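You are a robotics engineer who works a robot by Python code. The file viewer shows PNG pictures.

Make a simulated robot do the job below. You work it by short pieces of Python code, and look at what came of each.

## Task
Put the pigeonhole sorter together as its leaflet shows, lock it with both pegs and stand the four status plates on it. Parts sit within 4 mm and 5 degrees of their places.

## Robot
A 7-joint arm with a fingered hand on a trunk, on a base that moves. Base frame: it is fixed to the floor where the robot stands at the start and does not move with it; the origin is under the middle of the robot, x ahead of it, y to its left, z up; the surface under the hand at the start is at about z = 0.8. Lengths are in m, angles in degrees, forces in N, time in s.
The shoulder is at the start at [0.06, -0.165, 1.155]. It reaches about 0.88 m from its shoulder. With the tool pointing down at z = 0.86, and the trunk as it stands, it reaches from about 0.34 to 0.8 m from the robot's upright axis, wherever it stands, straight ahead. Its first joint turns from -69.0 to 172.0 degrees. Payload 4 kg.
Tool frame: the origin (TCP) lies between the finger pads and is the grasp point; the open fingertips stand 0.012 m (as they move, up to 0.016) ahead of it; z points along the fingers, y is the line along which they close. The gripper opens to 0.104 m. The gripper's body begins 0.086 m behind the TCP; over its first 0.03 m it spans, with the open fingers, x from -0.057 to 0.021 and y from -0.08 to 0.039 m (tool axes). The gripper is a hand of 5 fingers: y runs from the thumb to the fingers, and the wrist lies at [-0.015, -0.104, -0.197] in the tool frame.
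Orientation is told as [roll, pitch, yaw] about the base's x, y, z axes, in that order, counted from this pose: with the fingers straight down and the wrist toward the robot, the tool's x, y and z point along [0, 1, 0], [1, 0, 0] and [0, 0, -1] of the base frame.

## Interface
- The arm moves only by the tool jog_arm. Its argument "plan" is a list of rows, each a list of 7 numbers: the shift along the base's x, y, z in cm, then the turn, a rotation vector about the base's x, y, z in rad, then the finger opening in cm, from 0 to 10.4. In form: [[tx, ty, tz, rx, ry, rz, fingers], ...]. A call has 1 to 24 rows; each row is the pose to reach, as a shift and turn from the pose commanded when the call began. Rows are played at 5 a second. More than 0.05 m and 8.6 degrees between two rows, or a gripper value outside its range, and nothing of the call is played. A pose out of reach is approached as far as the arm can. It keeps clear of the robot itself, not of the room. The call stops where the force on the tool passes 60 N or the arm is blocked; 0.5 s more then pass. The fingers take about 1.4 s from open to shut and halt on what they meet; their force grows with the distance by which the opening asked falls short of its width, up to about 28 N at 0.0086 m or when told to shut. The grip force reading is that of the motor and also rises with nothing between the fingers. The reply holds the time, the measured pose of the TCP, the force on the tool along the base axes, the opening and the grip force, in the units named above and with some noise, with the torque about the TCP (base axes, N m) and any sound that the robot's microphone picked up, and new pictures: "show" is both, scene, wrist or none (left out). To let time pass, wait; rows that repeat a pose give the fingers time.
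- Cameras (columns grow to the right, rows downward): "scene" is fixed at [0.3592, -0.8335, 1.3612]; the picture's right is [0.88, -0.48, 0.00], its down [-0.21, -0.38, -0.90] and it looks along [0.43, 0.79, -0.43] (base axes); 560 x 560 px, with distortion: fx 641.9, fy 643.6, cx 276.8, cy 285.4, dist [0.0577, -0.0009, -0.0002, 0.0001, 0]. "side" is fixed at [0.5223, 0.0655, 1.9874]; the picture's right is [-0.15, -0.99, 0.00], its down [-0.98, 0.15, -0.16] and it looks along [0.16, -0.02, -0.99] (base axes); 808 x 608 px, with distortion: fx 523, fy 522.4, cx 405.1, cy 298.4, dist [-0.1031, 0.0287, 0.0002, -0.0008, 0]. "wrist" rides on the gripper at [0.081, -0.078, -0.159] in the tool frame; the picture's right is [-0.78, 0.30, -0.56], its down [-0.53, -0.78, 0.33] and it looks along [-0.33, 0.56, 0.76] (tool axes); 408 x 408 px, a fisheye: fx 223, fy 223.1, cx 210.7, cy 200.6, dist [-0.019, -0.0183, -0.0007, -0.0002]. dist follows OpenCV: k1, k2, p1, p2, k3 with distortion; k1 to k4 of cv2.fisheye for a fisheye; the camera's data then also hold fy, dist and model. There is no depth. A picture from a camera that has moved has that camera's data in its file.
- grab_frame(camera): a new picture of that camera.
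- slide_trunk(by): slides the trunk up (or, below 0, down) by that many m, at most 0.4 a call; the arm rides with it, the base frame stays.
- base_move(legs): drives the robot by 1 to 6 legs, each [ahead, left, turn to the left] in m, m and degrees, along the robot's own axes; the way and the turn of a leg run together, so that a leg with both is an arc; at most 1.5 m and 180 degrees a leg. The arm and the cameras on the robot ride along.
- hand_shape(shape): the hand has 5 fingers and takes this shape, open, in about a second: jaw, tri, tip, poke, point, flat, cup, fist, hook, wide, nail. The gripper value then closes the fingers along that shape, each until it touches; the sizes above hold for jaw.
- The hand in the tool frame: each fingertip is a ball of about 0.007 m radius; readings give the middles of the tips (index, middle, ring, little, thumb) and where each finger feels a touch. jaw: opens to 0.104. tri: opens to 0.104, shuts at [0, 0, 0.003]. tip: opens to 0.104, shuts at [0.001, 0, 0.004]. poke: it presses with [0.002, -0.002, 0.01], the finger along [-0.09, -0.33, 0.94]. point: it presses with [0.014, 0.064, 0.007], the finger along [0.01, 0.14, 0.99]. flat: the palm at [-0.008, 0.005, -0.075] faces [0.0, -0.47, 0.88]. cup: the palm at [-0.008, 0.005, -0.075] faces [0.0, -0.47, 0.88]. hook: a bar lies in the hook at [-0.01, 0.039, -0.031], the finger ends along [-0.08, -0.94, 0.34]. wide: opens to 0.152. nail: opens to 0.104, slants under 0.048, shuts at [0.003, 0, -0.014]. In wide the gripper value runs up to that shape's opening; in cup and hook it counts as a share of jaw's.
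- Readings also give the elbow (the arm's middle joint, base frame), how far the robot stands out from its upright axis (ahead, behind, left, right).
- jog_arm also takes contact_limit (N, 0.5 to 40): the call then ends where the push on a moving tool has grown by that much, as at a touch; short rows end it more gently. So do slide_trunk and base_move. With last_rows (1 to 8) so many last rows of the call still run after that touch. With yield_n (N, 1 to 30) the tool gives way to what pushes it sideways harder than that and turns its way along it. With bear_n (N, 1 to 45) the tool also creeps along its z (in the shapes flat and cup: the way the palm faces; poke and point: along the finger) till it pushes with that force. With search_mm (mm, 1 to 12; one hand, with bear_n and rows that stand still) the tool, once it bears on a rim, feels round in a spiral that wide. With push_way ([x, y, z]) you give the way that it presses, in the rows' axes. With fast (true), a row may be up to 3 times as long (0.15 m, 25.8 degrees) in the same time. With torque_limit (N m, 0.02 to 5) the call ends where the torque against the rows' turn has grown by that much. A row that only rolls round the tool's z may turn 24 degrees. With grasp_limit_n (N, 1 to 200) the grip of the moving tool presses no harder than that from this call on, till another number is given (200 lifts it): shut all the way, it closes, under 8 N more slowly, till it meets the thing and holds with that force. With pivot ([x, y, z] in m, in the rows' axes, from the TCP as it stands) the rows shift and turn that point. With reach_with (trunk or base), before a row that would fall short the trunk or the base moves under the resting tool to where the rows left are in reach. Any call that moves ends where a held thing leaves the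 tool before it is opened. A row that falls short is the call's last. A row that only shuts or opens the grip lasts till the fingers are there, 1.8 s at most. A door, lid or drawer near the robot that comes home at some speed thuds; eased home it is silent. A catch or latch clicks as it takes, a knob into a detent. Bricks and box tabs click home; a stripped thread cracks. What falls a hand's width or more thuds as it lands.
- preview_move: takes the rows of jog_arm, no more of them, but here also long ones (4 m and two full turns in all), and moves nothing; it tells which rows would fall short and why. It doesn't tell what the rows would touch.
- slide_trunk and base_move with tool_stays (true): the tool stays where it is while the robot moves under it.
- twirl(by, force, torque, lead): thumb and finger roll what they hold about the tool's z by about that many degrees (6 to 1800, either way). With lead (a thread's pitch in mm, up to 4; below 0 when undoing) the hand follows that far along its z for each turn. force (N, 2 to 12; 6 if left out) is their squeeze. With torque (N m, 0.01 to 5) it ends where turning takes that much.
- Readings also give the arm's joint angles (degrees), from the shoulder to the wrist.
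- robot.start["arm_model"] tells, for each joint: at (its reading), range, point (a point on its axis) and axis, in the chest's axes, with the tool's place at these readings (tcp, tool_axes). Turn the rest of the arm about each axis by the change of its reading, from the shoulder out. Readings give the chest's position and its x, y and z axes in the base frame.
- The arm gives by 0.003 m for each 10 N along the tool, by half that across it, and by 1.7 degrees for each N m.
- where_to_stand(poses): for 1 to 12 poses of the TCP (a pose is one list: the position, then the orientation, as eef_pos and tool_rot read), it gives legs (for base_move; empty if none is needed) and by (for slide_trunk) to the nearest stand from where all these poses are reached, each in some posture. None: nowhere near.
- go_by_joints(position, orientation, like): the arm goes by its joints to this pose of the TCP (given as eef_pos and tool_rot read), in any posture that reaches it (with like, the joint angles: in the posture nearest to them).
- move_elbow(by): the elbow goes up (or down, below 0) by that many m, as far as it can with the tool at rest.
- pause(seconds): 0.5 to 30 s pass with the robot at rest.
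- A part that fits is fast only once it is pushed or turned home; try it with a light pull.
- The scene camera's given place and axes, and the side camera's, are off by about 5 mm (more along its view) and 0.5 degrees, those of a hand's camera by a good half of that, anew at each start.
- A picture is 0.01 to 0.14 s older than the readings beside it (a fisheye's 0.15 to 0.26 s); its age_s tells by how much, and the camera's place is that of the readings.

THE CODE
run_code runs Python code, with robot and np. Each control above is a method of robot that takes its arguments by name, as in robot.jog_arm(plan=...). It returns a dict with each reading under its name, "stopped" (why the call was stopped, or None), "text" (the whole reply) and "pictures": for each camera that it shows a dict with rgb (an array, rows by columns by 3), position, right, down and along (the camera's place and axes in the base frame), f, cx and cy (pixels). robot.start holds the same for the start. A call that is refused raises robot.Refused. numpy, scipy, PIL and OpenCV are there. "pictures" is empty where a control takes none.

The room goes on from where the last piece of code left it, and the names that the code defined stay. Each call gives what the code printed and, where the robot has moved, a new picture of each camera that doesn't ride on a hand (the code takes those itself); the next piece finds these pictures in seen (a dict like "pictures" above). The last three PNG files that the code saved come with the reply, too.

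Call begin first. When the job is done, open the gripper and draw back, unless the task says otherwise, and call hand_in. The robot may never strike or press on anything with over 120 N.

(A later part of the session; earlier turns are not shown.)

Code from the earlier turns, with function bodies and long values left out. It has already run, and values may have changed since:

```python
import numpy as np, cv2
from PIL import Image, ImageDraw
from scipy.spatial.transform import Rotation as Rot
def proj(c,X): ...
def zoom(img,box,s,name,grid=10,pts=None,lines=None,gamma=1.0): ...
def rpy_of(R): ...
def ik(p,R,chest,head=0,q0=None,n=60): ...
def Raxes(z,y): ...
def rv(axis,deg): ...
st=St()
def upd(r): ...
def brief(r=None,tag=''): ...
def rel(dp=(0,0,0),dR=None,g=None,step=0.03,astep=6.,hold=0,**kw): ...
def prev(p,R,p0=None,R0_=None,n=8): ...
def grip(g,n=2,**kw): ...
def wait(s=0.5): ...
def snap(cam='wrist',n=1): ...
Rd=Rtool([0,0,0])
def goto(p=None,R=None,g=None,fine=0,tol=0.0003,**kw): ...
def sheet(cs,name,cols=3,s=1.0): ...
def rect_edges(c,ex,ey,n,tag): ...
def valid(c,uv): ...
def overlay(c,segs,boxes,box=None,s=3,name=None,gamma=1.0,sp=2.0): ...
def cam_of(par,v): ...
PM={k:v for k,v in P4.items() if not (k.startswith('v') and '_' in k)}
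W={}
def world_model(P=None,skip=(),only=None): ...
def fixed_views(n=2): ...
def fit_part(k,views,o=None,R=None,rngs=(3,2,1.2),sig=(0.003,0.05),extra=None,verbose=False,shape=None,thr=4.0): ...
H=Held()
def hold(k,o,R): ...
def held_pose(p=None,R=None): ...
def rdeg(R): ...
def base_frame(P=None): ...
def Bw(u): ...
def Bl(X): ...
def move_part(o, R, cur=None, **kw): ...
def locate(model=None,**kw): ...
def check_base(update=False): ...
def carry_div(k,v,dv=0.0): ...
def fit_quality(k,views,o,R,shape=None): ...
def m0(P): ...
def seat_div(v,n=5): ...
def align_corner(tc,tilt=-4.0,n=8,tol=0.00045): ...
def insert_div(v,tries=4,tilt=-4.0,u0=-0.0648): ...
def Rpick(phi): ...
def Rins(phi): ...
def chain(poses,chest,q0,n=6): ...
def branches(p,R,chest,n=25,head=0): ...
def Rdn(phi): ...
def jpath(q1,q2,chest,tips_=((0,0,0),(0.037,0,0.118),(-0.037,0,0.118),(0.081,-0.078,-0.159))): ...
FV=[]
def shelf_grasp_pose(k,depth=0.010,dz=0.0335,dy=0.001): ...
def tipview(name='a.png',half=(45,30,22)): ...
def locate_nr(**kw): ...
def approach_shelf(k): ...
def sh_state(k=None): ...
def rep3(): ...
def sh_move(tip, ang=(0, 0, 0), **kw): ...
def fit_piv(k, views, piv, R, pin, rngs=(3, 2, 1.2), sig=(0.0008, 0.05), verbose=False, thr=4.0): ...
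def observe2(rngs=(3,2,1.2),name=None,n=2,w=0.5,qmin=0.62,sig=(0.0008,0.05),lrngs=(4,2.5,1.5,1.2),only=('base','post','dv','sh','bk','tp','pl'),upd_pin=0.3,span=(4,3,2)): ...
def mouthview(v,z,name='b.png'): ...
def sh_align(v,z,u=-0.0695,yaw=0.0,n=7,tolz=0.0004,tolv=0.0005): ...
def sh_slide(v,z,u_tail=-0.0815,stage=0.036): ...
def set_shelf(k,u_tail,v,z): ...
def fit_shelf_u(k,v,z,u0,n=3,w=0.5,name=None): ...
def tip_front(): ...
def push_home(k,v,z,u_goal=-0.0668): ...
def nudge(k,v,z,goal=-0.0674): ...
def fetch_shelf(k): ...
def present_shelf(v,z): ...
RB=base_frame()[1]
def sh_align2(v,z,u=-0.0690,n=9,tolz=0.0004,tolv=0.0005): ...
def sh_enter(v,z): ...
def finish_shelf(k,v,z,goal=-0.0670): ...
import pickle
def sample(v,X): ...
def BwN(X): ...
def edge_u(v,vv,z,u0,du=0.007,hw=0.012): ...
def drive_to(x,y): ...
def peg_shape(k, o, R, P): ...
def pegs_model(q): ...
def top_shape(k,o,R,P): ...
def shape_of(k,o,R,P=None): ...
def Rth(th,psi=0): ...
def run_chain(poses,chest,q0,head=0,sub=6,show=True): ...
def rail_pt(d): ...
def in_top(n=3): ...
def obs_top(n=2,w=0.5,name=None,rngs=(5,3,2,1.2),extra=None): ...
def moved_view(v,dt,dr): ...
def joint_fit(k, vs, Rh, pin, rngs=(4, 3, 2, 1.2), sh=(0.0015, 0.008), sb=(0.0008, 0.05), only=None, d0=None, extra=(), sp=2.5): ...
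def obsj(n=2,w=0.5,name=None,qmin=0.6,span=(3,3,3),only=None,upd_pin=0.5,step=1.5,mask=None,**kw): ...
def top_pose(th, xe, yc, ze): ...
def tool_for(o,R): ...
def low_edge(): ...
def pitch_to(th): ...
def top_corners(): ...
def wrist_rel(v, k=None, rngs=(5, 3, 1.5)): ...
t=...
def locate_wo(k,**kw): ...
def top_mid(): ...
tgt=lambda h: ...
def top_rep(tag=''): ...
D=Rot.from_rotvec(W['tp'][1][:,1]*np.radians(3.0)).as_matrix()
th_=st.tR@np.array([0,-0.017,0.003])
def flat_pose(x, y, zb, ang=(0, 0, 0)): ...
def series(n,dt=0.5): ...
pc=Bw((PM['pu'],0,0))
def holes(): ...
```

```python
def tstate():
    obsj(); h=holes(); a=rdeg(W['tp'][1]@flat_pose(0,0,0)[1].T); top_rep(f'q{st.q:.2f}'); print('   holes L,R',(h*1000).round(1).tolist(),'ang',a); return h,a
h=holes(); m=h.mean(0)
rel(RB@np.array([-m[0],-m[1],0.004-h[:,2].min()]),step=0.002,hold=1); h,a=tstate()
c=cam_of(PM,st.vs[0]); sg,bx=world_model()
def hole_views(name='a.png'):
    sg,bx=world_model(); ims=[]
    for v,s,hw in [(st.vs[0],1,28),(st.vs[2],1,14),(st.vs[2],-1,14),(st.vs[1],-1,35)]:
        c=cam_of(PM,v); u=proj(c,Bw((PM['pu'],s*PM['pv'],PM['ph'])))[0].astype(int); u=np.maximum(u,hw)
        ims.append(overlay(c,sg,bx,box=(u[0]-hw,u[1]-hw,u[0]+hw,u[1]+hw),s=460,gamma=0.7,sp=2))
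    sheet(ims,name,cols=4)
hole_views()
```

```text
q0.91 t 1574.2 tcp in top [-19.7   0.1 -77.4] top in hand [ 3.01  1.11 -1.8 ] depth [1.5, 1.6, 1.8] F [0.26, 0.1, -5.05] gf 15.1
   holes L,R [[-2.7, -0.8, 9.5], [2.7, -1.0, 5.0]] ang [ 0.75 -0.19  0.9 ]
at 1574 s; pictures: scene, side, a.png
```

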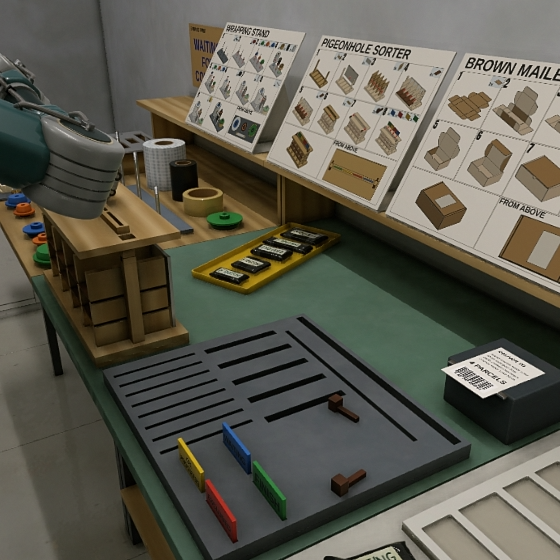

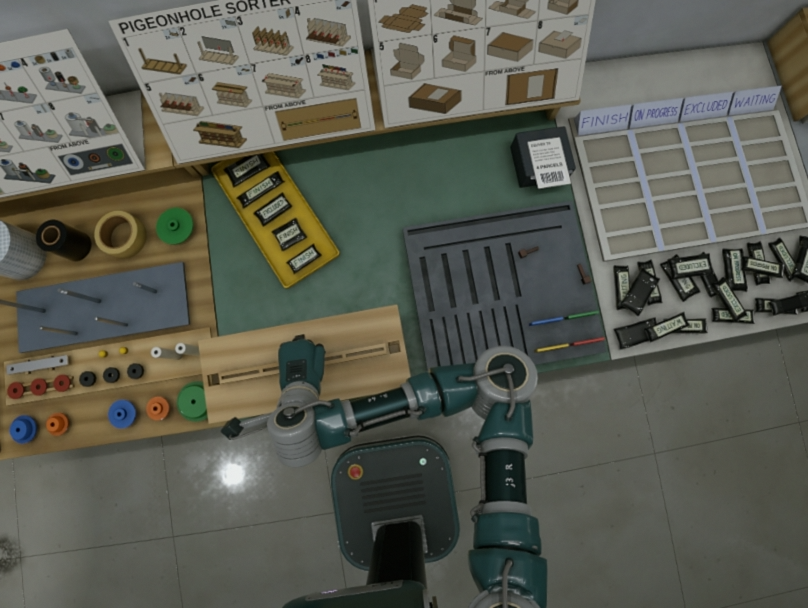

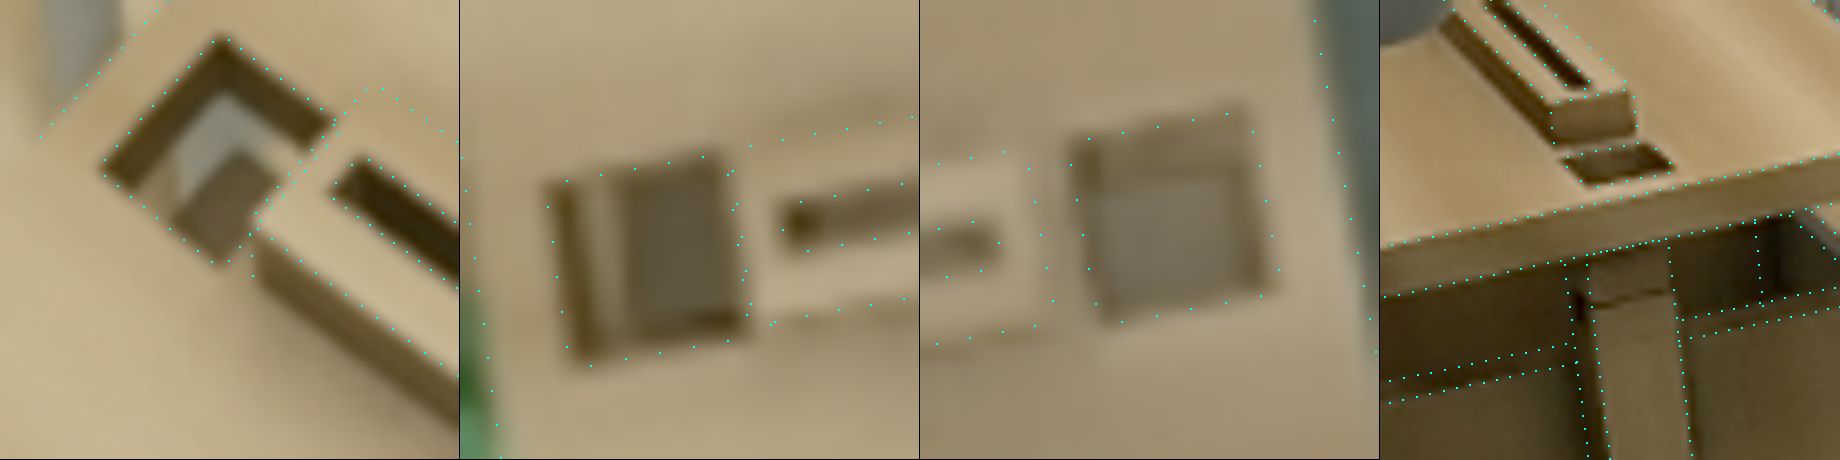

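```python
def talign(n=6,zl=0.003):
    for i in range(n):
        h=holes(); a=rdeg(W['tp'][1]@flat_pose(0,0,0)[1].T)
        if np.abs(h[1,:2]).max()<0.00055 and abs(h[0,0])<0.0009 and h[:,2].min()<zl+0.0012: return True
        m=h.mean(0); dz=zl-h[:,2].min(); dz=0 if abs(dz)<0.0007 else dz
        if abs(a[2])>0.2: rel(RB@np.array([-m[0],-m[1],dz]),rv((0,0,1),-a[2]),step=0.0015,astep=0.3,hold=1)
        else: rel(RB@np.array([-(h[1,0]*0.7+h[0,0]*0.3),-m[1],dz]),step=0.001,hold=1)
        tstate()
    return False
print(talign()); hole_views()
```

```text
q0.93 t 1575.6 tcp in top [-20.2   0.6 -77.8] top in hand [ 3.01  0.95 -1.07] depth [1.0, 1.1, 1.2] F [0.27, -0.46, -5.42] gf 15.5
   holes L,R [[1.9, 0.4, 7.4], [0.1, 0.2, 3.5]] ang [ 0.66 -0.59 -0.31]
q0.92 t 1576.8 tcp in top [-20.    0.6 -78. ] top in hand [ 3.07  1.08 -1.02] depth [1.2, 1.3, 1.5] F [-0.1, -0.11, -4.87] gf 15.6
   holes L,R [[0.8, 0.2, 7.5], [-0.6, -0.1, 3.7]] ang [ 0.65 -0.74 -0.24]
q0.89 t 1578.0 tcp in top [-19.8   1.5 -77.4] top in hand [ 3.17  1.08 -0.81] depth [1.3, 1.4, 1.7] F [-0.21, 0.03, -5.14] gf 15.1
   holes L,R [[-1.3, 0.1, 6.5], [-0.3, -0.2, 3.0]] ang [ 0.61 -0.83  0.16]
q0.91 t 1579.0 tcp in top [-19.5   0.5 -77.7] top in hand [ 3.17  1.15 -1.12] depth [1.7, 1.7, 2.0] F [-0.37, 0.07, -5.27] gf 15.3
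   holes L,R [[-0.1, 0.4, 5.6], [0.0, 0.1, 2.1]] ang [ 0.58 -0.73  0.02]
True
at 1579 s; pictures: scene, side, a.png
```

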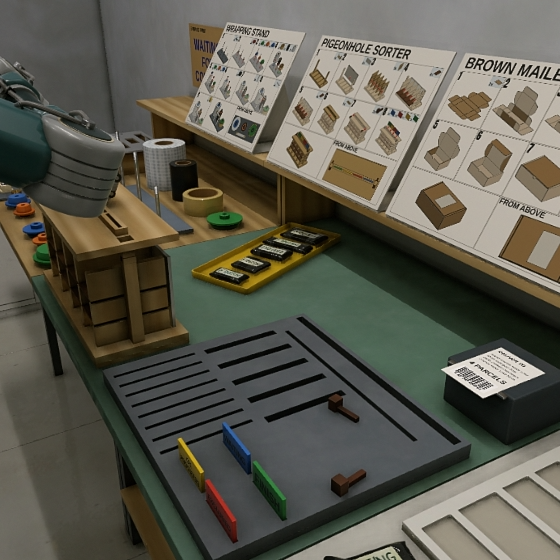

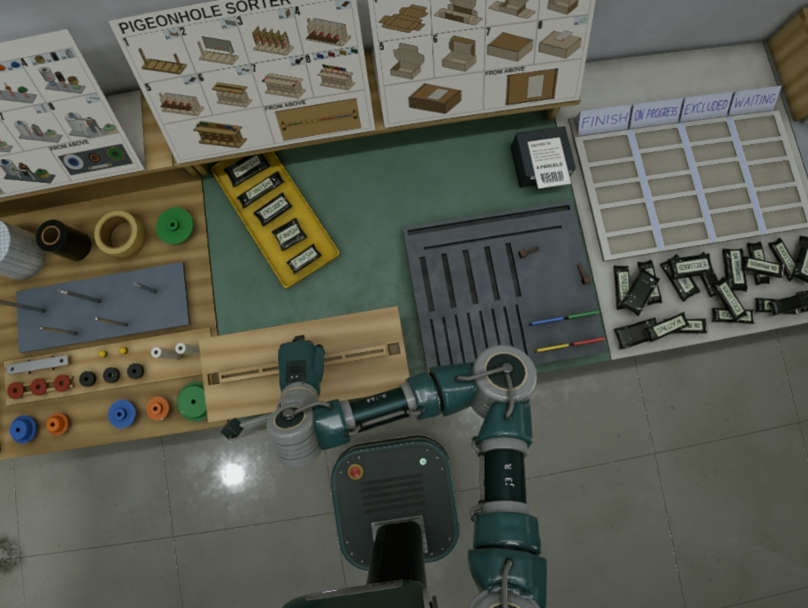

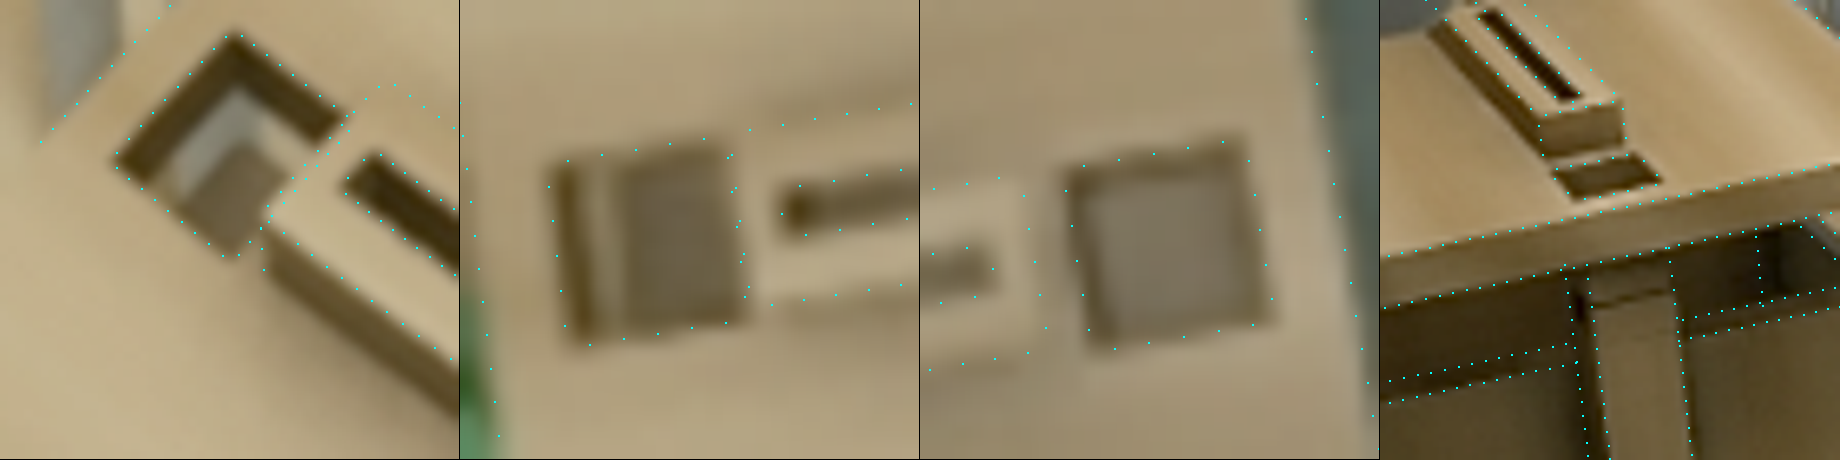

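```python
r=rel((0,0,-0.008),step=0.0006,contact_limit=2.5); print(r['stopped'],r['wrist_force'],r['moment']); h,a=tstate(); print(st.r['moment']); hole_views()
```

```text
None [0.0, -0.1, -5.5] [0.02, -0.04, 0.01]
q0.91 t 1582.8 tcp in top [-19.9  -0.4 -78.1] top in hand [ 2.58  0.73 -0.94] depth [1.4, 1.9, 1.6] F [0.13, -0.18, -4.86] gf 15.0
   holes L,R [[-0.8, 0.5, -3.0], [0.2, 0.2, -4.0]] ang [ 0.18 -0.72  0.16]
[-0.01, 0.0, 0.0]
at 1583 s; pictures: scene, side, a.png
```

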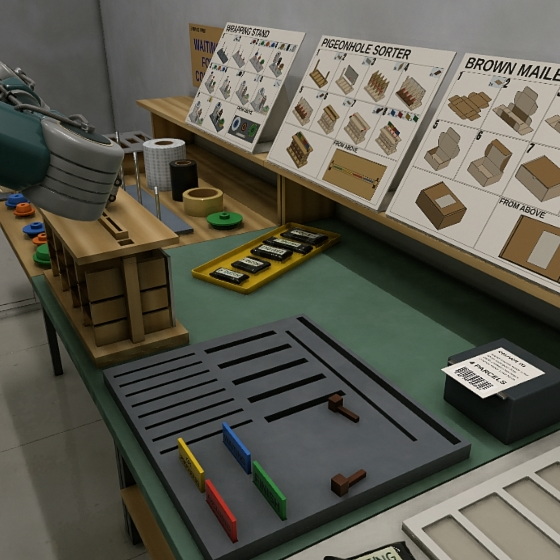

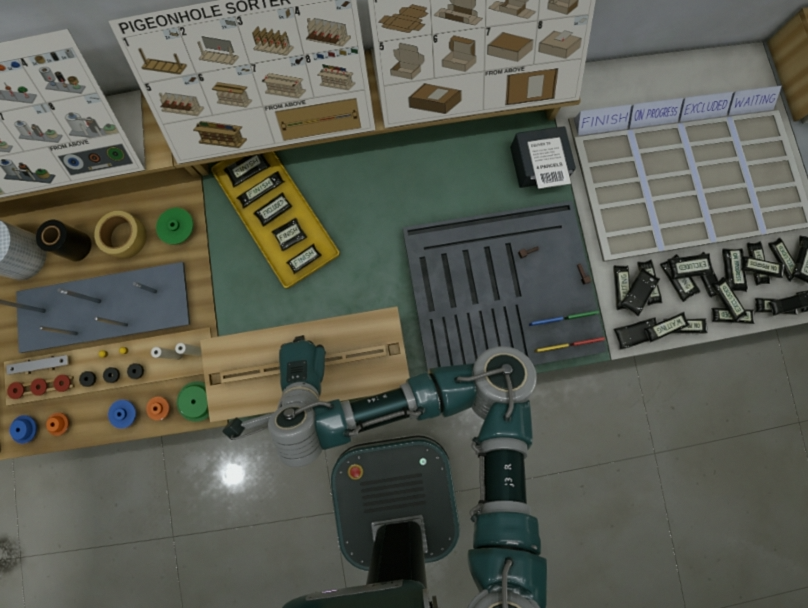

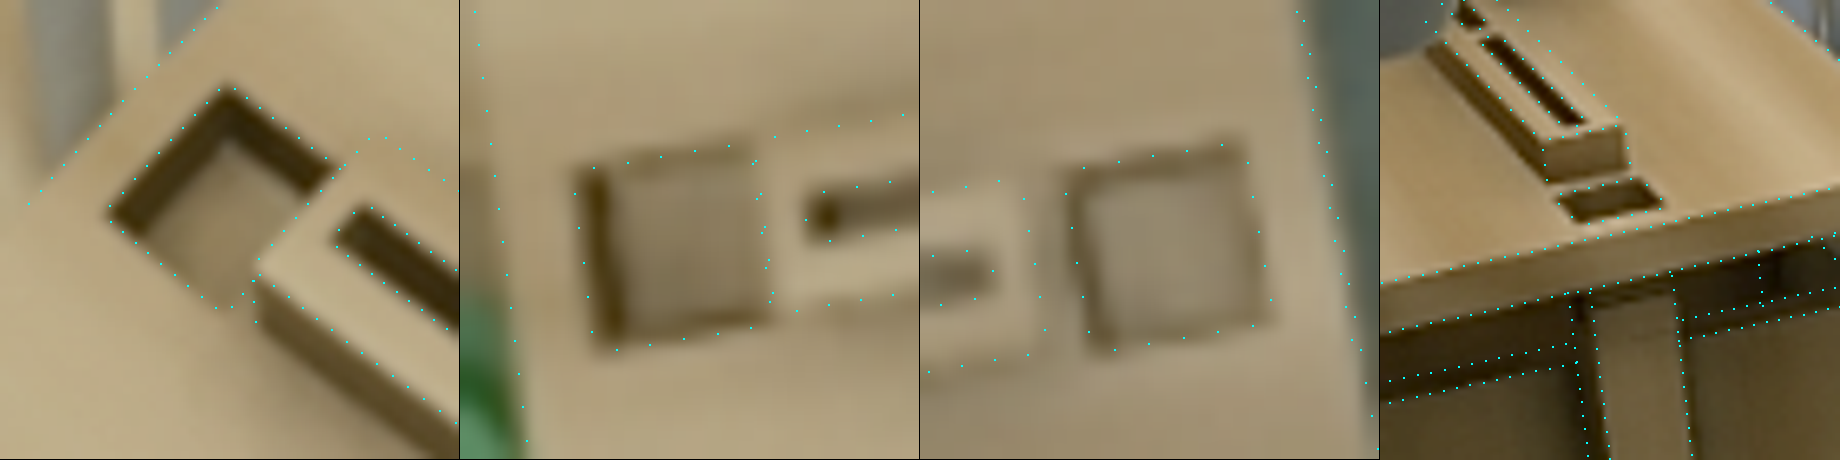

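```python
for i in range(6):
    h=holes(); m=h.mean(0); rem=m[2]+0.035
    if rem<0.0006 : break
    d=min(rem+0.0005,0.012)
    r=rel(RB@np.array([np.clip(-m[0]*0.5,-0.0005,0.0005),np.clip(-m[1]*0.5,-0.0005,0.0005),-d]),step=0.001,contact_limit=4); print(r['stopped'],r['wrist_force']); h,a=tstate()
    if r['stopped']: break
hole_views()
```

```text
None [0.2, 0.4, -6.3]
q0.88 t 1586.6 tcp in top [-19.6   0.3 -77.6] top in hand [ 2.8   0.76 -1.12] depth [1.6, 2.1, 2.0] F [0.03, 0.76, -5.02] gf 14.6
   holes L,R [[-0.0, -0.5, -14.6], [0.5, -0.7, -15.7]] ang [ 0.22 -1.16  0.09]
None [-0.5, 0.6, -4.9]
q0.90 t 1590.2 tcp in top [-19.4  -0.1 -77.4] top in hand [ 2.78  0.66 -0.87] depth [1.8, 2.4, 2.2] F [-0.08, -0.2, -5.23] gf 14.9
   holes L,R [[-0.1, -0.0, -26.9], [-0.3, -0.3, -28.1]] ang [ 0.22 -1.4  -0.03]
None [-0.6, -0.9, -2.5]
q0.91 t 1593.0 tcp in top [-19.8   0.3 -77.7] top in hand [ 3.34  0.27 -1.01] depth [1.3, 2.0, 2.0] F [-0.35, -0.48, -2.64] gf 14.7
   holes L,R [[-0.7, 0.8, -34.5], [-0.4, 0.5, -34.6]] ang [0.01 0.14 0.05]
at 1593 s; pictures: scene, side, a.png
```

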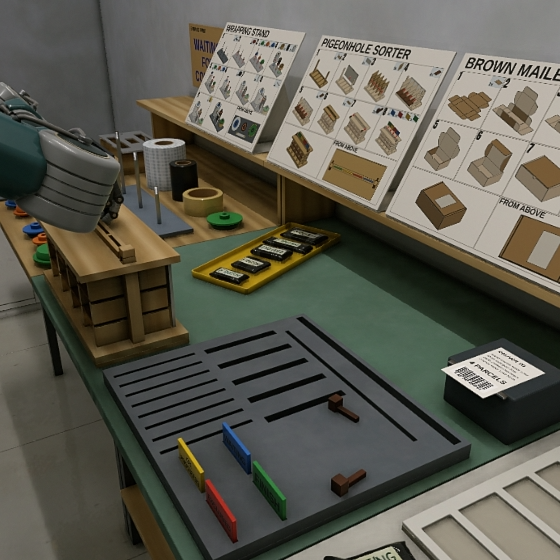

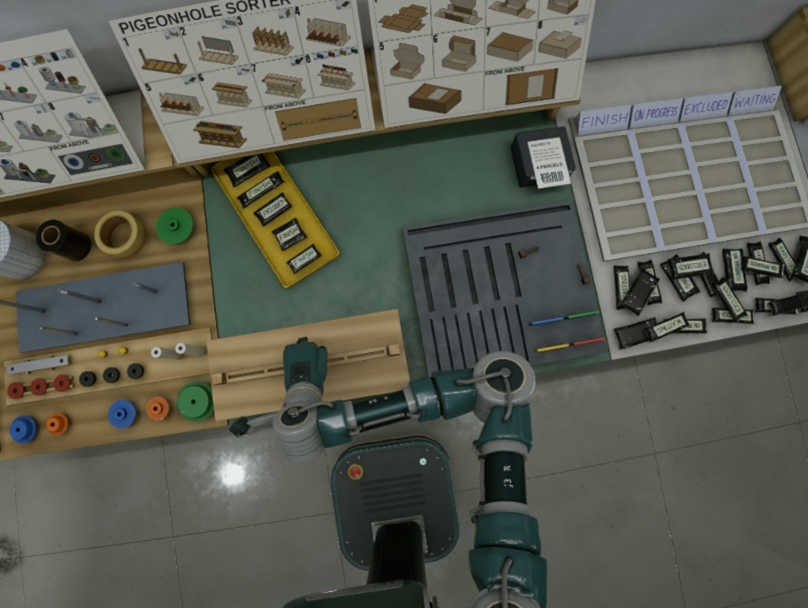

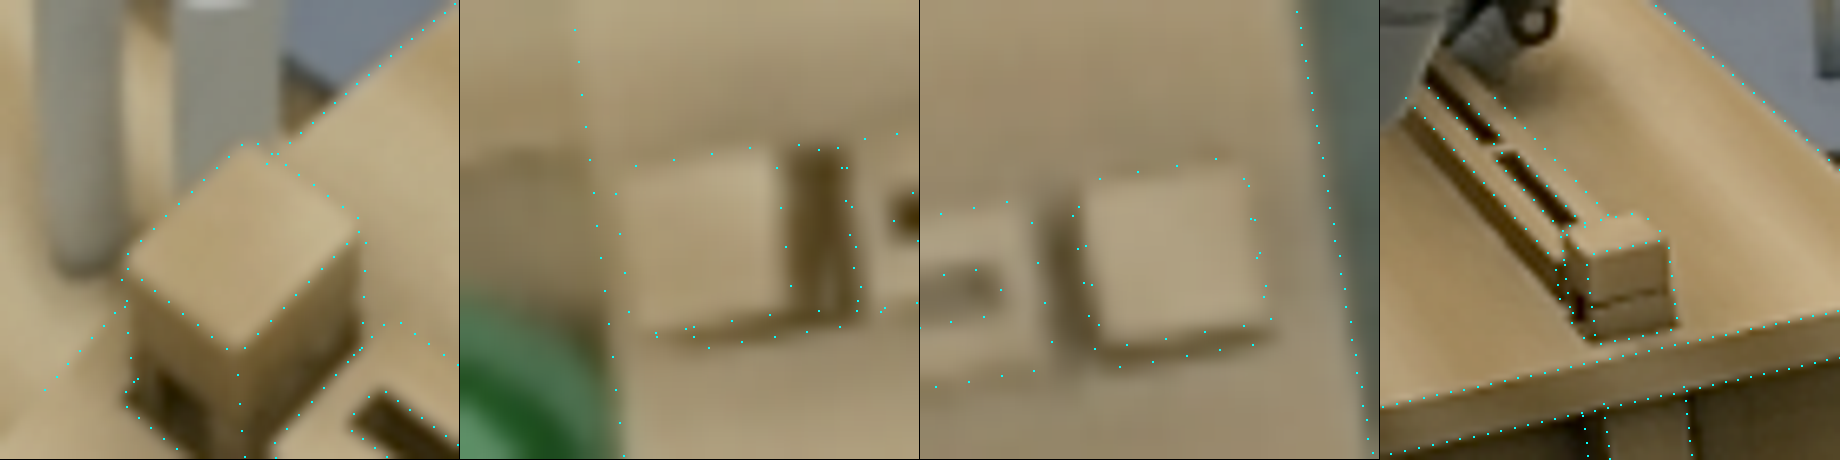

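```python
r=rel((0,0,-0.002),step=0.0005,contact_limit=5); wait(0.5); print(st.r['mean force'])
grip(2.8,n=2); H.k=None; rel((0,0,0.03),step=0.004); rel((0,0,0.03),step=0.01)
HV=[]
def look(p,R,n=3,**kw):
    t=prev(p,R).split('\n')[0]
    if not t.startswith('every'): print(t); return None
    goto(p,R,step=0.02,astep=5); v=locate(n=n,rngs=(4,2.5,1.5,1.2),**kw); print(np.round(p,3),st.r['joint angles'],((st.tp-st.p)*1000).round(1)); return v
HV.append(look((0.55,0.30,1.01),rv((0,1,0),-25)@Rd))
HV.append(look((0.54,0.04,1.01),rv((0,1,0),-25)@Rd))
HV.append(look((0.50,0.0,0.99),rv((0,1,0),-35)@Rd))
HV=[v for v in HV if v is not None]
sheet([zoom(v,(0,0,408,408),1.5,None,grid=0,gamma=0.7) for v in HV],'a.png',cols=3)
```

```text
[-0.23, 0.32, -3.07]
[0.55 0.3  1.01] [61.9, 3.9, -101.6, 117.5, -0.8, -114.0, 101.5] [-1.1  0.3  0.7]
would fall short: row 8 (row 8: joint 4 at its end (1 is at the shoulder); short by 0.032 m and 0.0 degrees; the last pose is in reach with the trunk moved by 0.05 m; with reach_with the robot looks for a place from which the rows are in reach)
[0.5  0.   0.99] [53.3, 66.0, -120.9, 144.0, -46.2, -88.7, 108.6] [0.1 0.6 0.2]
at 1606 s; pictures: scene, side, a.png
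```

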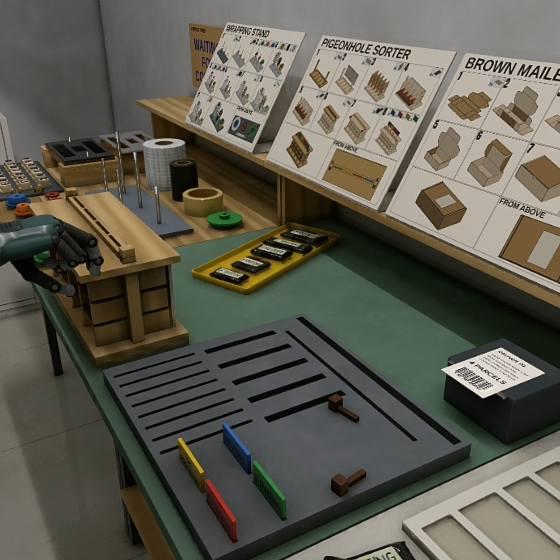

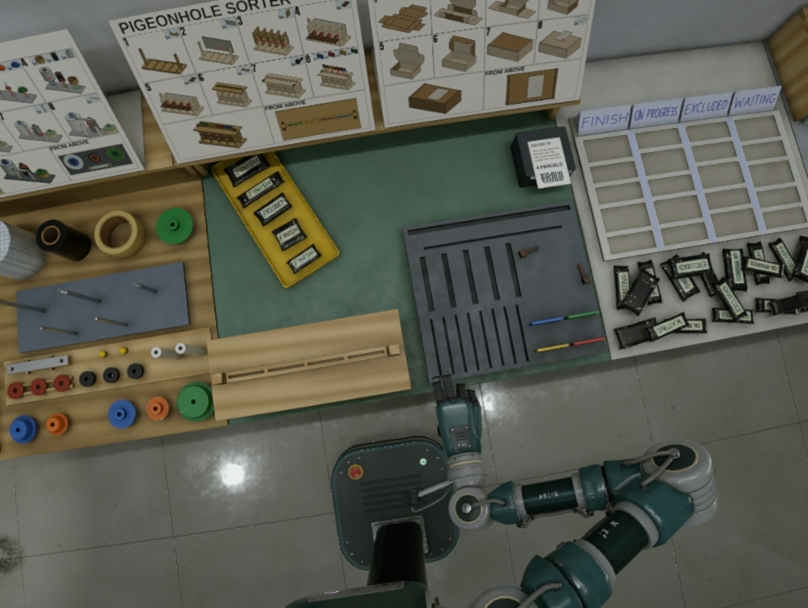

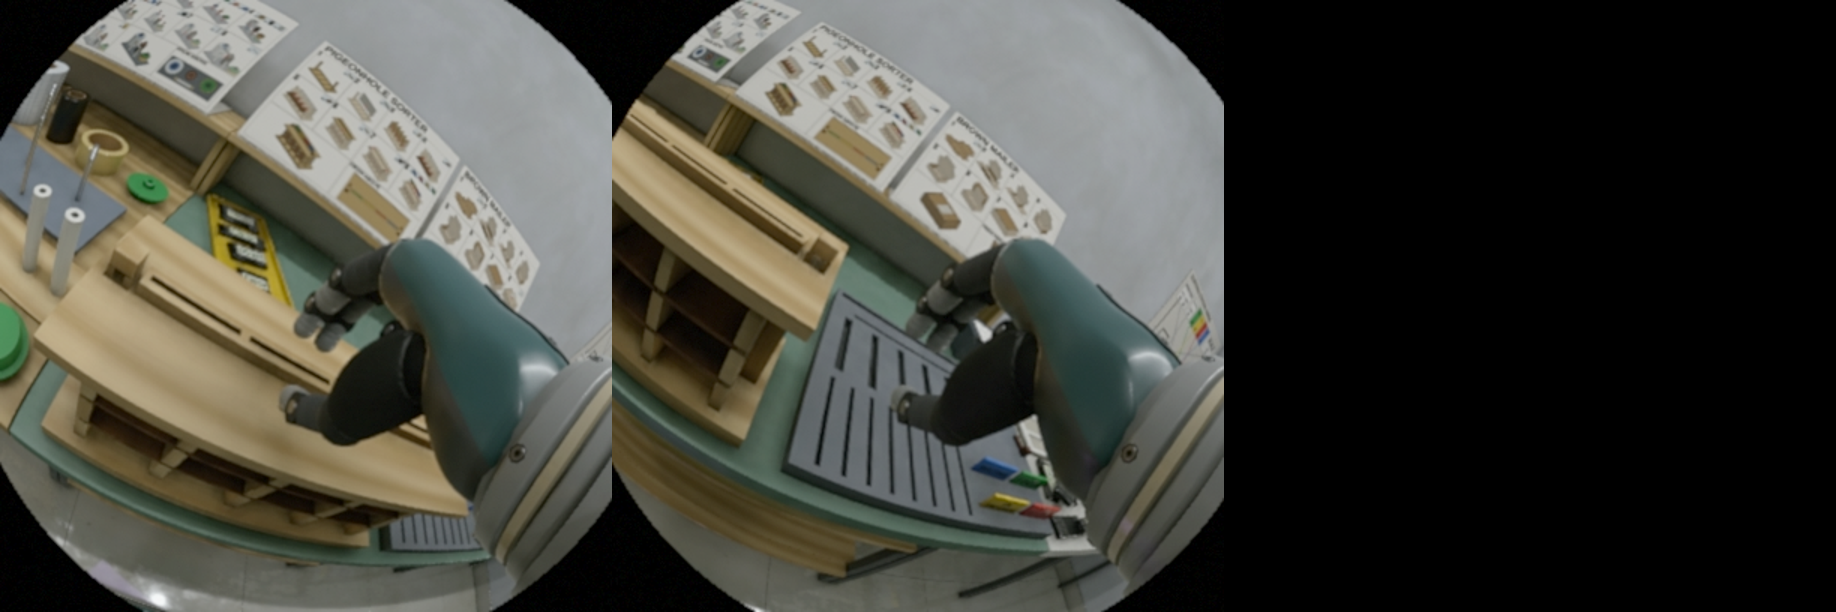

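```python
print(st.r['joint angles']); fv=fixed_views(4); vs=HV+fv
W['tp']=fit_part('tp',vs,rngs=(2.5,1.5,1.2)); print((holes()*1000).round(1),rdeg(W['tp'][1]@flat_pose(0,0,0)[1].T))
try: check_base()
except Exception as e: print(e)
PM.update(dict(xw=0.009,xt=0.152,xb=0.142))
def xhole_model(q):
    o,R=base_frame(q)[:2] if False else base_frame()[:2]; S=[]
    for s in (1,-1):
        c=Bw((PM['pu']-PM['psx']/2-1e-5,s*PM['pv']+q.get('xv%d'%s,0),(q['xt']+q['xb'])/2))
        S+=rect_edges(c,RB[:,1]*q['xw']/2,RB[:,2]*(q['xt']-q['xb'])/2,-RB[:,0],'xh')
    return S,world_model()[1]
ims=[]
def face_view(v,s,name=None):
    us=np.arange(0.016,-0.016,-0.0001); zs=np.arange(0.170,0.135,-0.0001)
    X=np.stack([np.full((len(zs),len(us)),PM['pu']-PM['psx']/2),s*PM['pv']+us[None,:]+0*zs[:,None],zs[:,None]+0*us[None,:]],-1)
    im=np.clip(sample(v,BwN(X)),0,255); im=Image.fromarray((255*(im/255)**0.7).astype(np.uint8)); d=ImageDraw.Draw(im)
    for z in range(140,170,5): d.line([0,(170-z)*10,12,(170-z)*10],fill=(0,255,255)); d.text((14,(170-z)*10-5),str(z),fill=(0,255,255))
    for y in range(-15,16,5): d.line([160-y*10,0,160-y*10,12],fill=(0,255,255)); d.text((155-y*10,13),str(y),fill=(0,255,255))
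    return im
ims=[face_view(HV[0],1),face_view(HV[1],-1)]
for v in FV:
    for s in (1,-1):
        c=cam_of(PM,v); X=Bw((-0.014,s*0.1724,0.147)); uv=proj(c,X)
        if valid(c,uv)[0]: ims.append(face_view(v,s)); print(s,(Bl(c['position'])*1000).round(0))
sheet(ims,'a.png',cols=5)
```

```text
[53.3, 66.0, -120.9, 144.0, -46.2, -88.7, 108.6]
[[ -0.5   0.6 -34.7]
 [ -0.3   0.3 -34.6]] [-0.03  0.02  0.04]
base shift mm/mrad [np.float64(0.09), np.float64(-0.15), np.float64(-0.9)] [np.float64(0.32), np.float64(0.33), np.float64(1.97)]
1 [-308. -191.  130.]
-1 [-308. -191.  130.]
1 [-306.  -79.  128.]
-1 [-306.  -79.  128.]
1 [-306.   41.  130.]
at 1606 s; pictures: a.png
```

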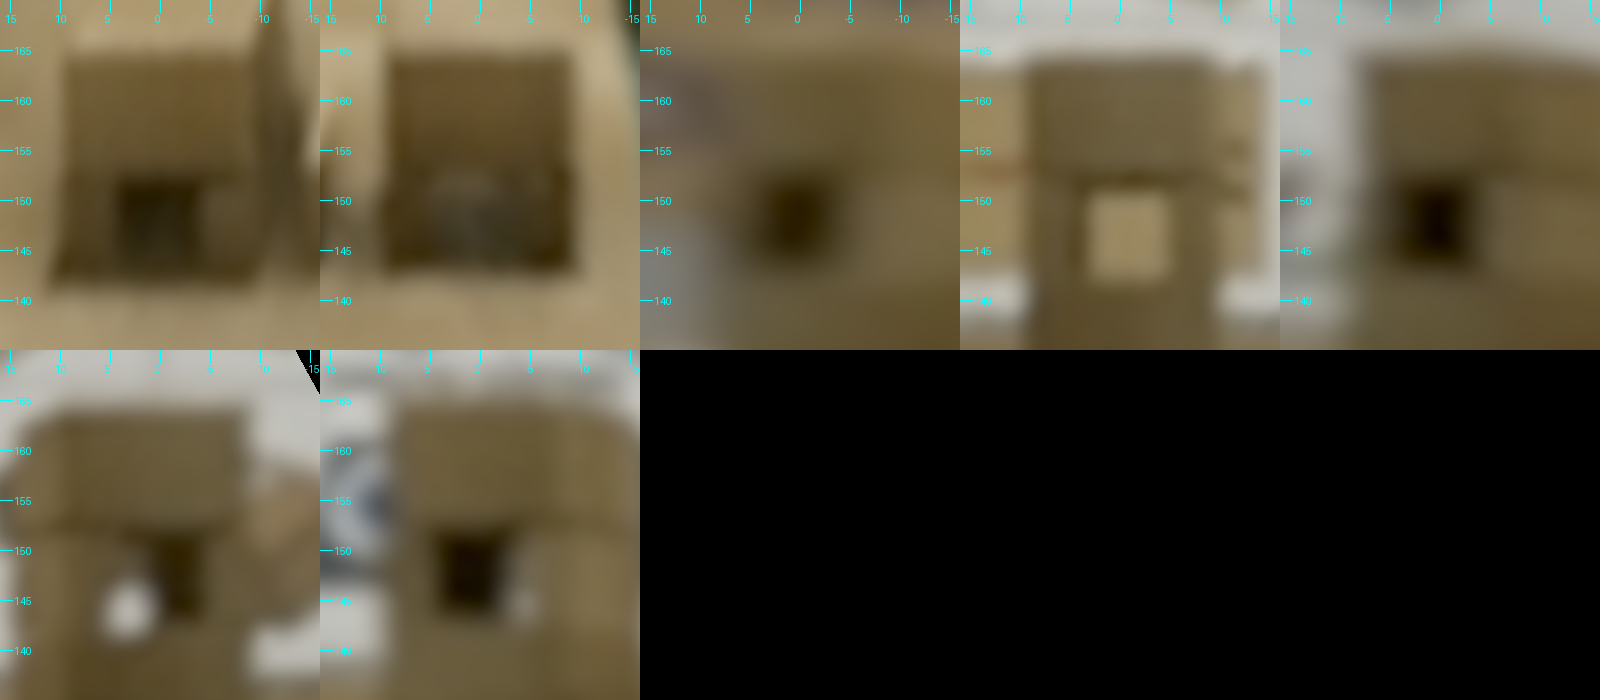

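```python
pickle.dump({'PM':PM,'W':W},open('pm2.pkl','wb'))
t=prev((0.62,-0.08,1.05),Rd); print(t.split('\n')[0]); goto((0.62,-0.08,1.05),Rd,step=0.02,astep=5); print(st.r['joint angles'])
r=upd(robot.hand_shape(shape='tip')); st.g=10.4; grip(2.6,n=2); print(st.r['fingertips'])
Rz=lambda a: rv((0,0,1),a)@Rd
pa=W['ga'][0]+[0,0,0.0155]; pb=W['gb'][0]+[0,0,0.0155]
pL=Bw((-0.06,0.1724,0.159)); pR=Bw((-0.06,-0.1724,0.159))
for name,poses in [('A',[((0.62,-0.08,1.05),Rd),(pa+[0,0,0.1],Rz(13.5)),(pa,Rz(13.5)),(pa+[-0.05,0,0.2],Rz(13.5)),((0.6,-0.05,1.05),Rz(91)),(pR,Rz(91)),(pR+[0.04,0,0],Rz(91))]),
                   ('B',[((0.62,-0.08,1.05),Rz(91)),(pb+[0,0,0.1],Rz(101.6)),(pb,Rz(101.6))]),
                   ('L',[((0.6,0.05,1.05),Rz(91)),(pL,Rz(91)),(pL+[0.04,0,0],Rz(91))])]:
    res=[]
    for cx in (0.05,0.1,0.16):
        for cy in (-0.1,0.0,0.1,0.2,0.3):
            w,e,out=run_chain(poses,(cx,cy,1.31),st.r['joint angles'],show=False,sub=4); res.append((round(float(w),1),round(float(e),4),cx,cy))
    res.sort(key=lambda x:-(x[0]-1000*x[1])); print(name,res[:7]); run_chain(poses,(*res[0][2:],1.31),st.r['joint angles'])
```

```text
would fall short: row 1, 2, 3, 4, 5, 6, 7, 8 (row 1: joint 4 at its end (1 is at the shoulder); short by 0.02 m and 5.0 degrees; another posture of the arm reaches the last pose; with reach_with the robot looks for a place from which the rows are in reach)
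!! p [0.4993, -0.0011, 0.9879] rot [-0.5, -35.2, 0.4] F [0.0, 0.1, -0.8] M [0.01, 0.0, 0.0] w 0.0282 gf 0.0 | out of reach, approached as far as the arm can: row 1 (row 1: joint 4 at its end (1 is at the shoulder); short by 0.019 m and 5.0 degrees) ; joints allow a turn about the tool's z of: [120.0, -70.0]
Traceback (most recent call last):
  File "code144", line 2, in <module>
    t=prev((0.62,-0.08,1.05),Rd); print(t.split('\n')[0]); goto((0.62,-0.08,1.05),Rd,step=0.02,astep=5); print(st.r['joint angles'])
                                                           ~~~~^^^^^^^^^^^^^^^^^^^^^^^^^^^^^^^^^^^^^^^^
  File "code10", line 8, in goto
    if 'contact_limit' not in kw: raise RuntimeError('move did not complete')
                                  ^^^^^^^^^^^^^^^^^^^^^^^^^^^^^^^^^^^^^^^^^^^
RuntimeError: move did not complete
at 1607 s; pictures: scene, side
```

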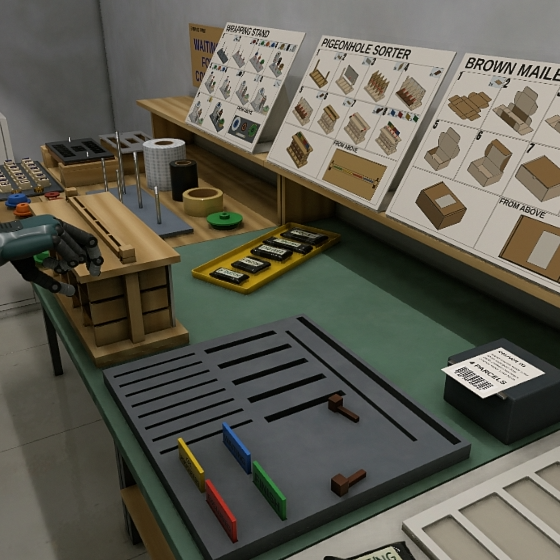

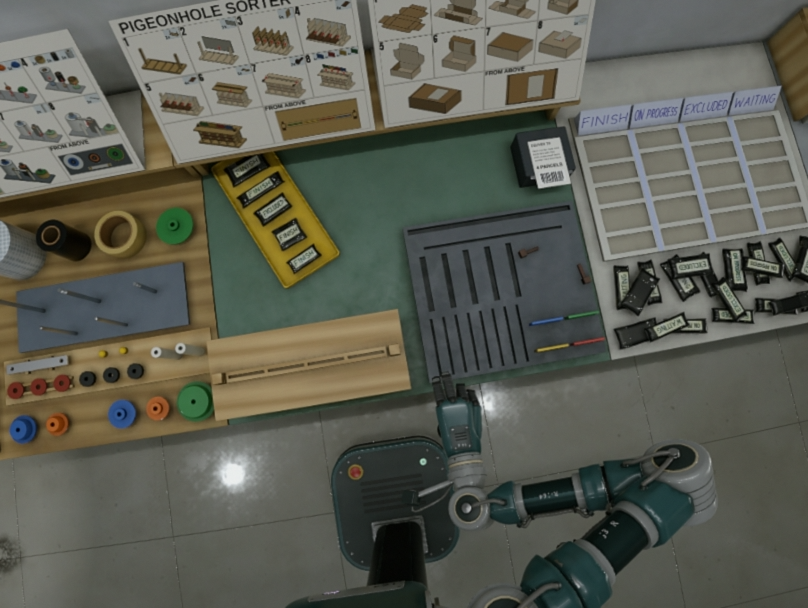

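```python
def sgo(p,R,**kw):
    t=prev(p,R).split('\n')[0]
    if not t.startswith('every'): raise RuntimeError(t)
    return goto(p,R,**{'step':0.02,'astep':5,**kw})
sgo((0.66,-0.10,0.99),st.R); print(st.r['joint angles'])
sgo((0.68,-0.10,1.04),Rd); print(st.r['joint angles'])
r=upd(robot.hand_shape(shape='tip')); st.g=10.4; grip(2.6,n=2); print(st.r['fingertips'])
Rz=lambda a: rv((0,0,1),a)@Rd
pa=W['ga'][0]+[0,0,0.0155]; pb=W['gb'][0]+[0,0,0.0155]
pL=Bw((-0.06,0.1724,0.159)); pR=Bw((-0.06,-0.1724,0.159))
for name,poses in [('A',[((0.68,-0.1,1.04),Rd),(pa+[0,0,0.1],Rz(13.5)),(pa,Rz(13.5)),(pa+[-0.05,0,0.2],Rz(13.5)),((0.6,-0.05,1.05),Rz(91)),(pR,Rz(91)),(pR+[0.04,0,0],Rz(91))]),
                   ('B',[((0.62,-0.08,1.05),Rz(91)),(pb+[0,0,0.1],Rz(101.6)),(pb,Rz(101.6))]),
                   ('L',[((0.6,0.05,1.05),Rz(91)),(pL,Rz(91)),(pL+[0.04,0,0],Rz(91))])]:
    res=[]
    for cx in (0.05,0.1,0.16):
        for cy in (-0.1,0.0,0.1,0.2,0.3):
            w,e,out=run_chain(poses,(cx,cy,1.31),[50,50,-60,100,40,-70,40],show=False,sub=4); res.append((round(float(w),1),round(float(e),4),cx,cy))
    res.sort(key=lambda x:-(x[0]-1000*x[1])); print(name,res[:7]); run_chain(poses,(*res[0][2:],1.31),[50,50,-60,100,40,-70,40])
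```

```text
[67.3, 74.3, -109.3, 121.2, -30.0, -52.6, 114.4]
[100.5, 68.5, -114.7, 113.9, 54.2, -51.8, 60.6]
[[-0.0003, 0.0179, 0.0037], [-0.0094, -0.0041, -0.0474], [-0.0257, -0.0067, -0.0562], [-0.0363, -0.0081, -0.0616], [0.0002, -0.0191, 0.0023]]
A [(37.5, 0.0, 0.1, 0.0), (35.7, 0.0, 0.1, -0.1), (34.9, 0.0, 0.05, 0.0), (34.7, 0.0, 0.1, 0.1), (31.8, 0.0, 0.05, -0.1), (30.1, 0.0, 0.16, -0.1), (24.7, 0.0, 0.16, 0.0)]
    [ 71.  44. -78. 107.  43. -75.  65.] 0.0 37 elbow [ 0.4  -0.38  1.23]
    [ 58.  45. -67.  72.  61. -46.  15.] 0.0 68 elbow [ 0.38 -0.39  1.18]
    [ 47.  36. -59.  59.  57. -38.   5.] 0.0 57 elbow [ 0.37 -0.35  1.13]
    [ 56.  54. -54.  93.  59. -62.  20.] 0.0 51 elbow [ 0.34 -0.43  1.2 ]
    [ 62.  43. -63.  98.  96. -73. -44.] 0.0 42 elbow [ 0.39 -0.38  1.2 ]
    [ 57.  30. -72. 105.  78. -62. -26.] 0.0 39 elbow [ 0.42 -0.32  1.15]
    [ 58.  27. -70.  96.  81. -64. -32.] 0.0 48 elbow [ 0.43 -0.3   1.15]
B [(30.5, 0.0, 0.16, -0.1), (21.2, 0.0, 0.16, 0.0), (5.6, 0.0022, 0.1, -0.1), (16.3, 0.0425, 0.1, 0.0), (17.2, 0.0467, 0.05, -0.1), (12.0, 0.0493, 0.16, 0.1), (16.5, 0.081, 0.05, 0.0)]
    [ 65.  38. -69. 106.  91. -67. -31.] 0.0 38 elbow [ 0.47 -0.46  1.2 ]
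    [ 54.  50. -59.  66. 106. -85. -95.] 0.0 30 elbow [ 0.41 -0.51  1.18]
    [  46.   41.  -54.   51.  100.  -82. -106.] 0.0 33 elbow [ 0.42 -0.47  1.14]
L [(33.7, 0.0, 0.1, 0.3), (30.6, 0.0, 0.05, 0.3), (29.2, 0.0, 0.1, 0.2), (28.5, 0.0, 0.16, 0.2), (25.5, 0.0, 0.05, 0.2), (25.5, 0.0, 0.16, 0.3), (15.3, 0.0, 0.16, 0.1)]
    [ 58.  62. -56.  88. 110. -81. -71.] 0.0 34 elbow [ 0.31 -0.15  1.23]
    [ 58.  24. -74. 103.  74. -63. -21.] 0.0 41 elbow [0.43 0.02 1.15]
    [ 59.  21. -72.  94.  78. -63. -27.] 0.0 44 elbow [0.44 0.03 1.15]
at 1614 s; pictures: scene, side
```

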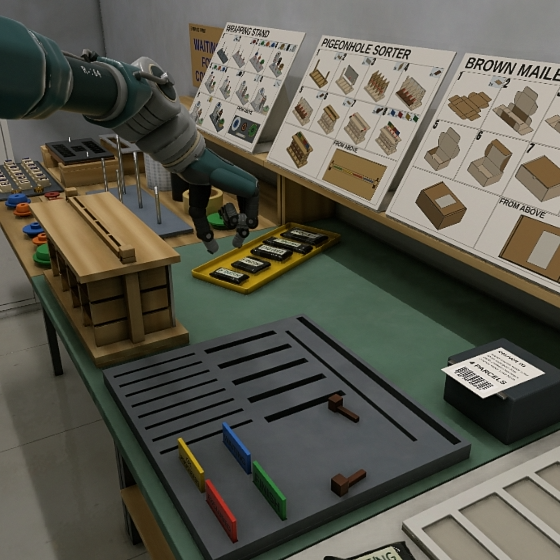

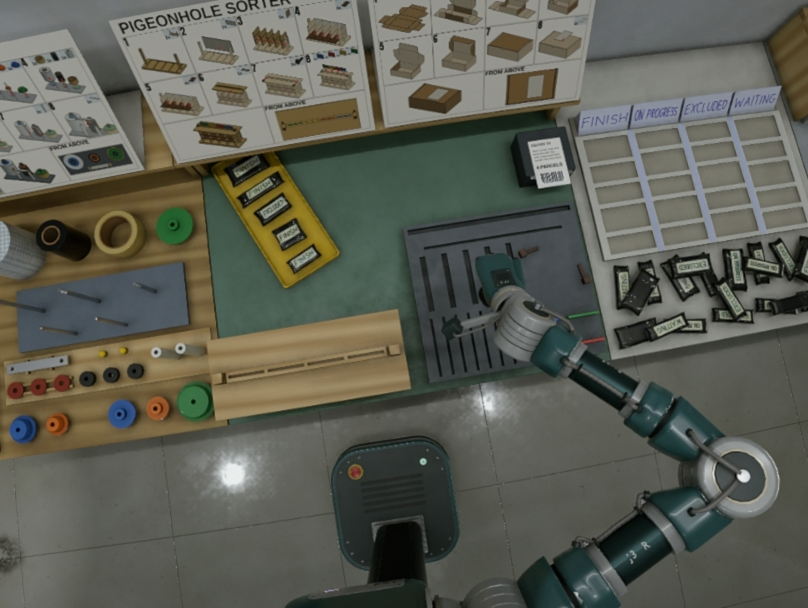

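```python
drive_to(0.11,0.03)
ch=st.r['chest position']; p=pa+[0,0,0.16]; q,e,m,pts=ik(p,Rz(13.5),ch,q0=np.radians([55,45,-62,75,60,-50,15]),n=150); print(np.degrees(q).round(0),e,m,ch)
r=upd(robot.go_by_joints(position=[float(x) for x in p],orientation=[0,0,13.5],like=[float(x) for x in np.degrees(q)])); brief(r); print(st.r['joint angles'])
# add the rack's slots to the model for a firmer hand fix
print([k for k in W])
def peg_R(k): R=W[k][1]; return Raxes((0,0,-1),R[:,1])   # shaft along -x of the tool
print(rpy_of(peg_R('ga')),(peg_R('ga').T@W['ga'][1][:,0]).round(2))
sgo(pa+[0,0,0.035],peg_R('ga'),step=0.012); v=locate(n=3,rngs=(4,2.5,1.5,1.2)); print((st.tp-st.p).round(4),rdeg(st.tR@peg_R('ga').T))
sg,bx=world_model(); overlay(cam_of(PM,v),sg,bx,box=(0,0,408,408),s=900,gamma=0.7,name='a.png')
```

```text
[0.1128, 0.0301, 0.1] None [ 0.6528 -0.2292  1.0404]
[ 57.  50. -57.  80.  62. -56.  12.] 1.175202556775676e-16 59.098579729130904 [0.1142, 0.0255, 1.3049]
 p [0.7718, -0.2406, 1.0] rot [-0.1, 0.0, 13.7] F [0.1, 0.3, -0.2] M [-0.04, 0.04, 0.04] w 0.0278 gf 0.1 | 
[56.2, 50.4, -55.4, 81.0, 60.9, -57.1, 11.9]
['rk', 'bk', 'tp', 'dv0', 'dv1', 'dv2', 'dv3', 'dv4', 'sh0', 'sh1', 'sh2', 'sh3', 'sh4', 'sh5', 'sh6', 'sh7', 'plg', 'ply', 'plr', 'plb', 'ga', 'gb']
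[ 0.     0.    13.532] [-1.  0.  0.]
[ 0.0001  0.0004 -0.0007] [-0.08 -0.04  0.15]
at 1622 s; pictures: scene, side, a.png
```

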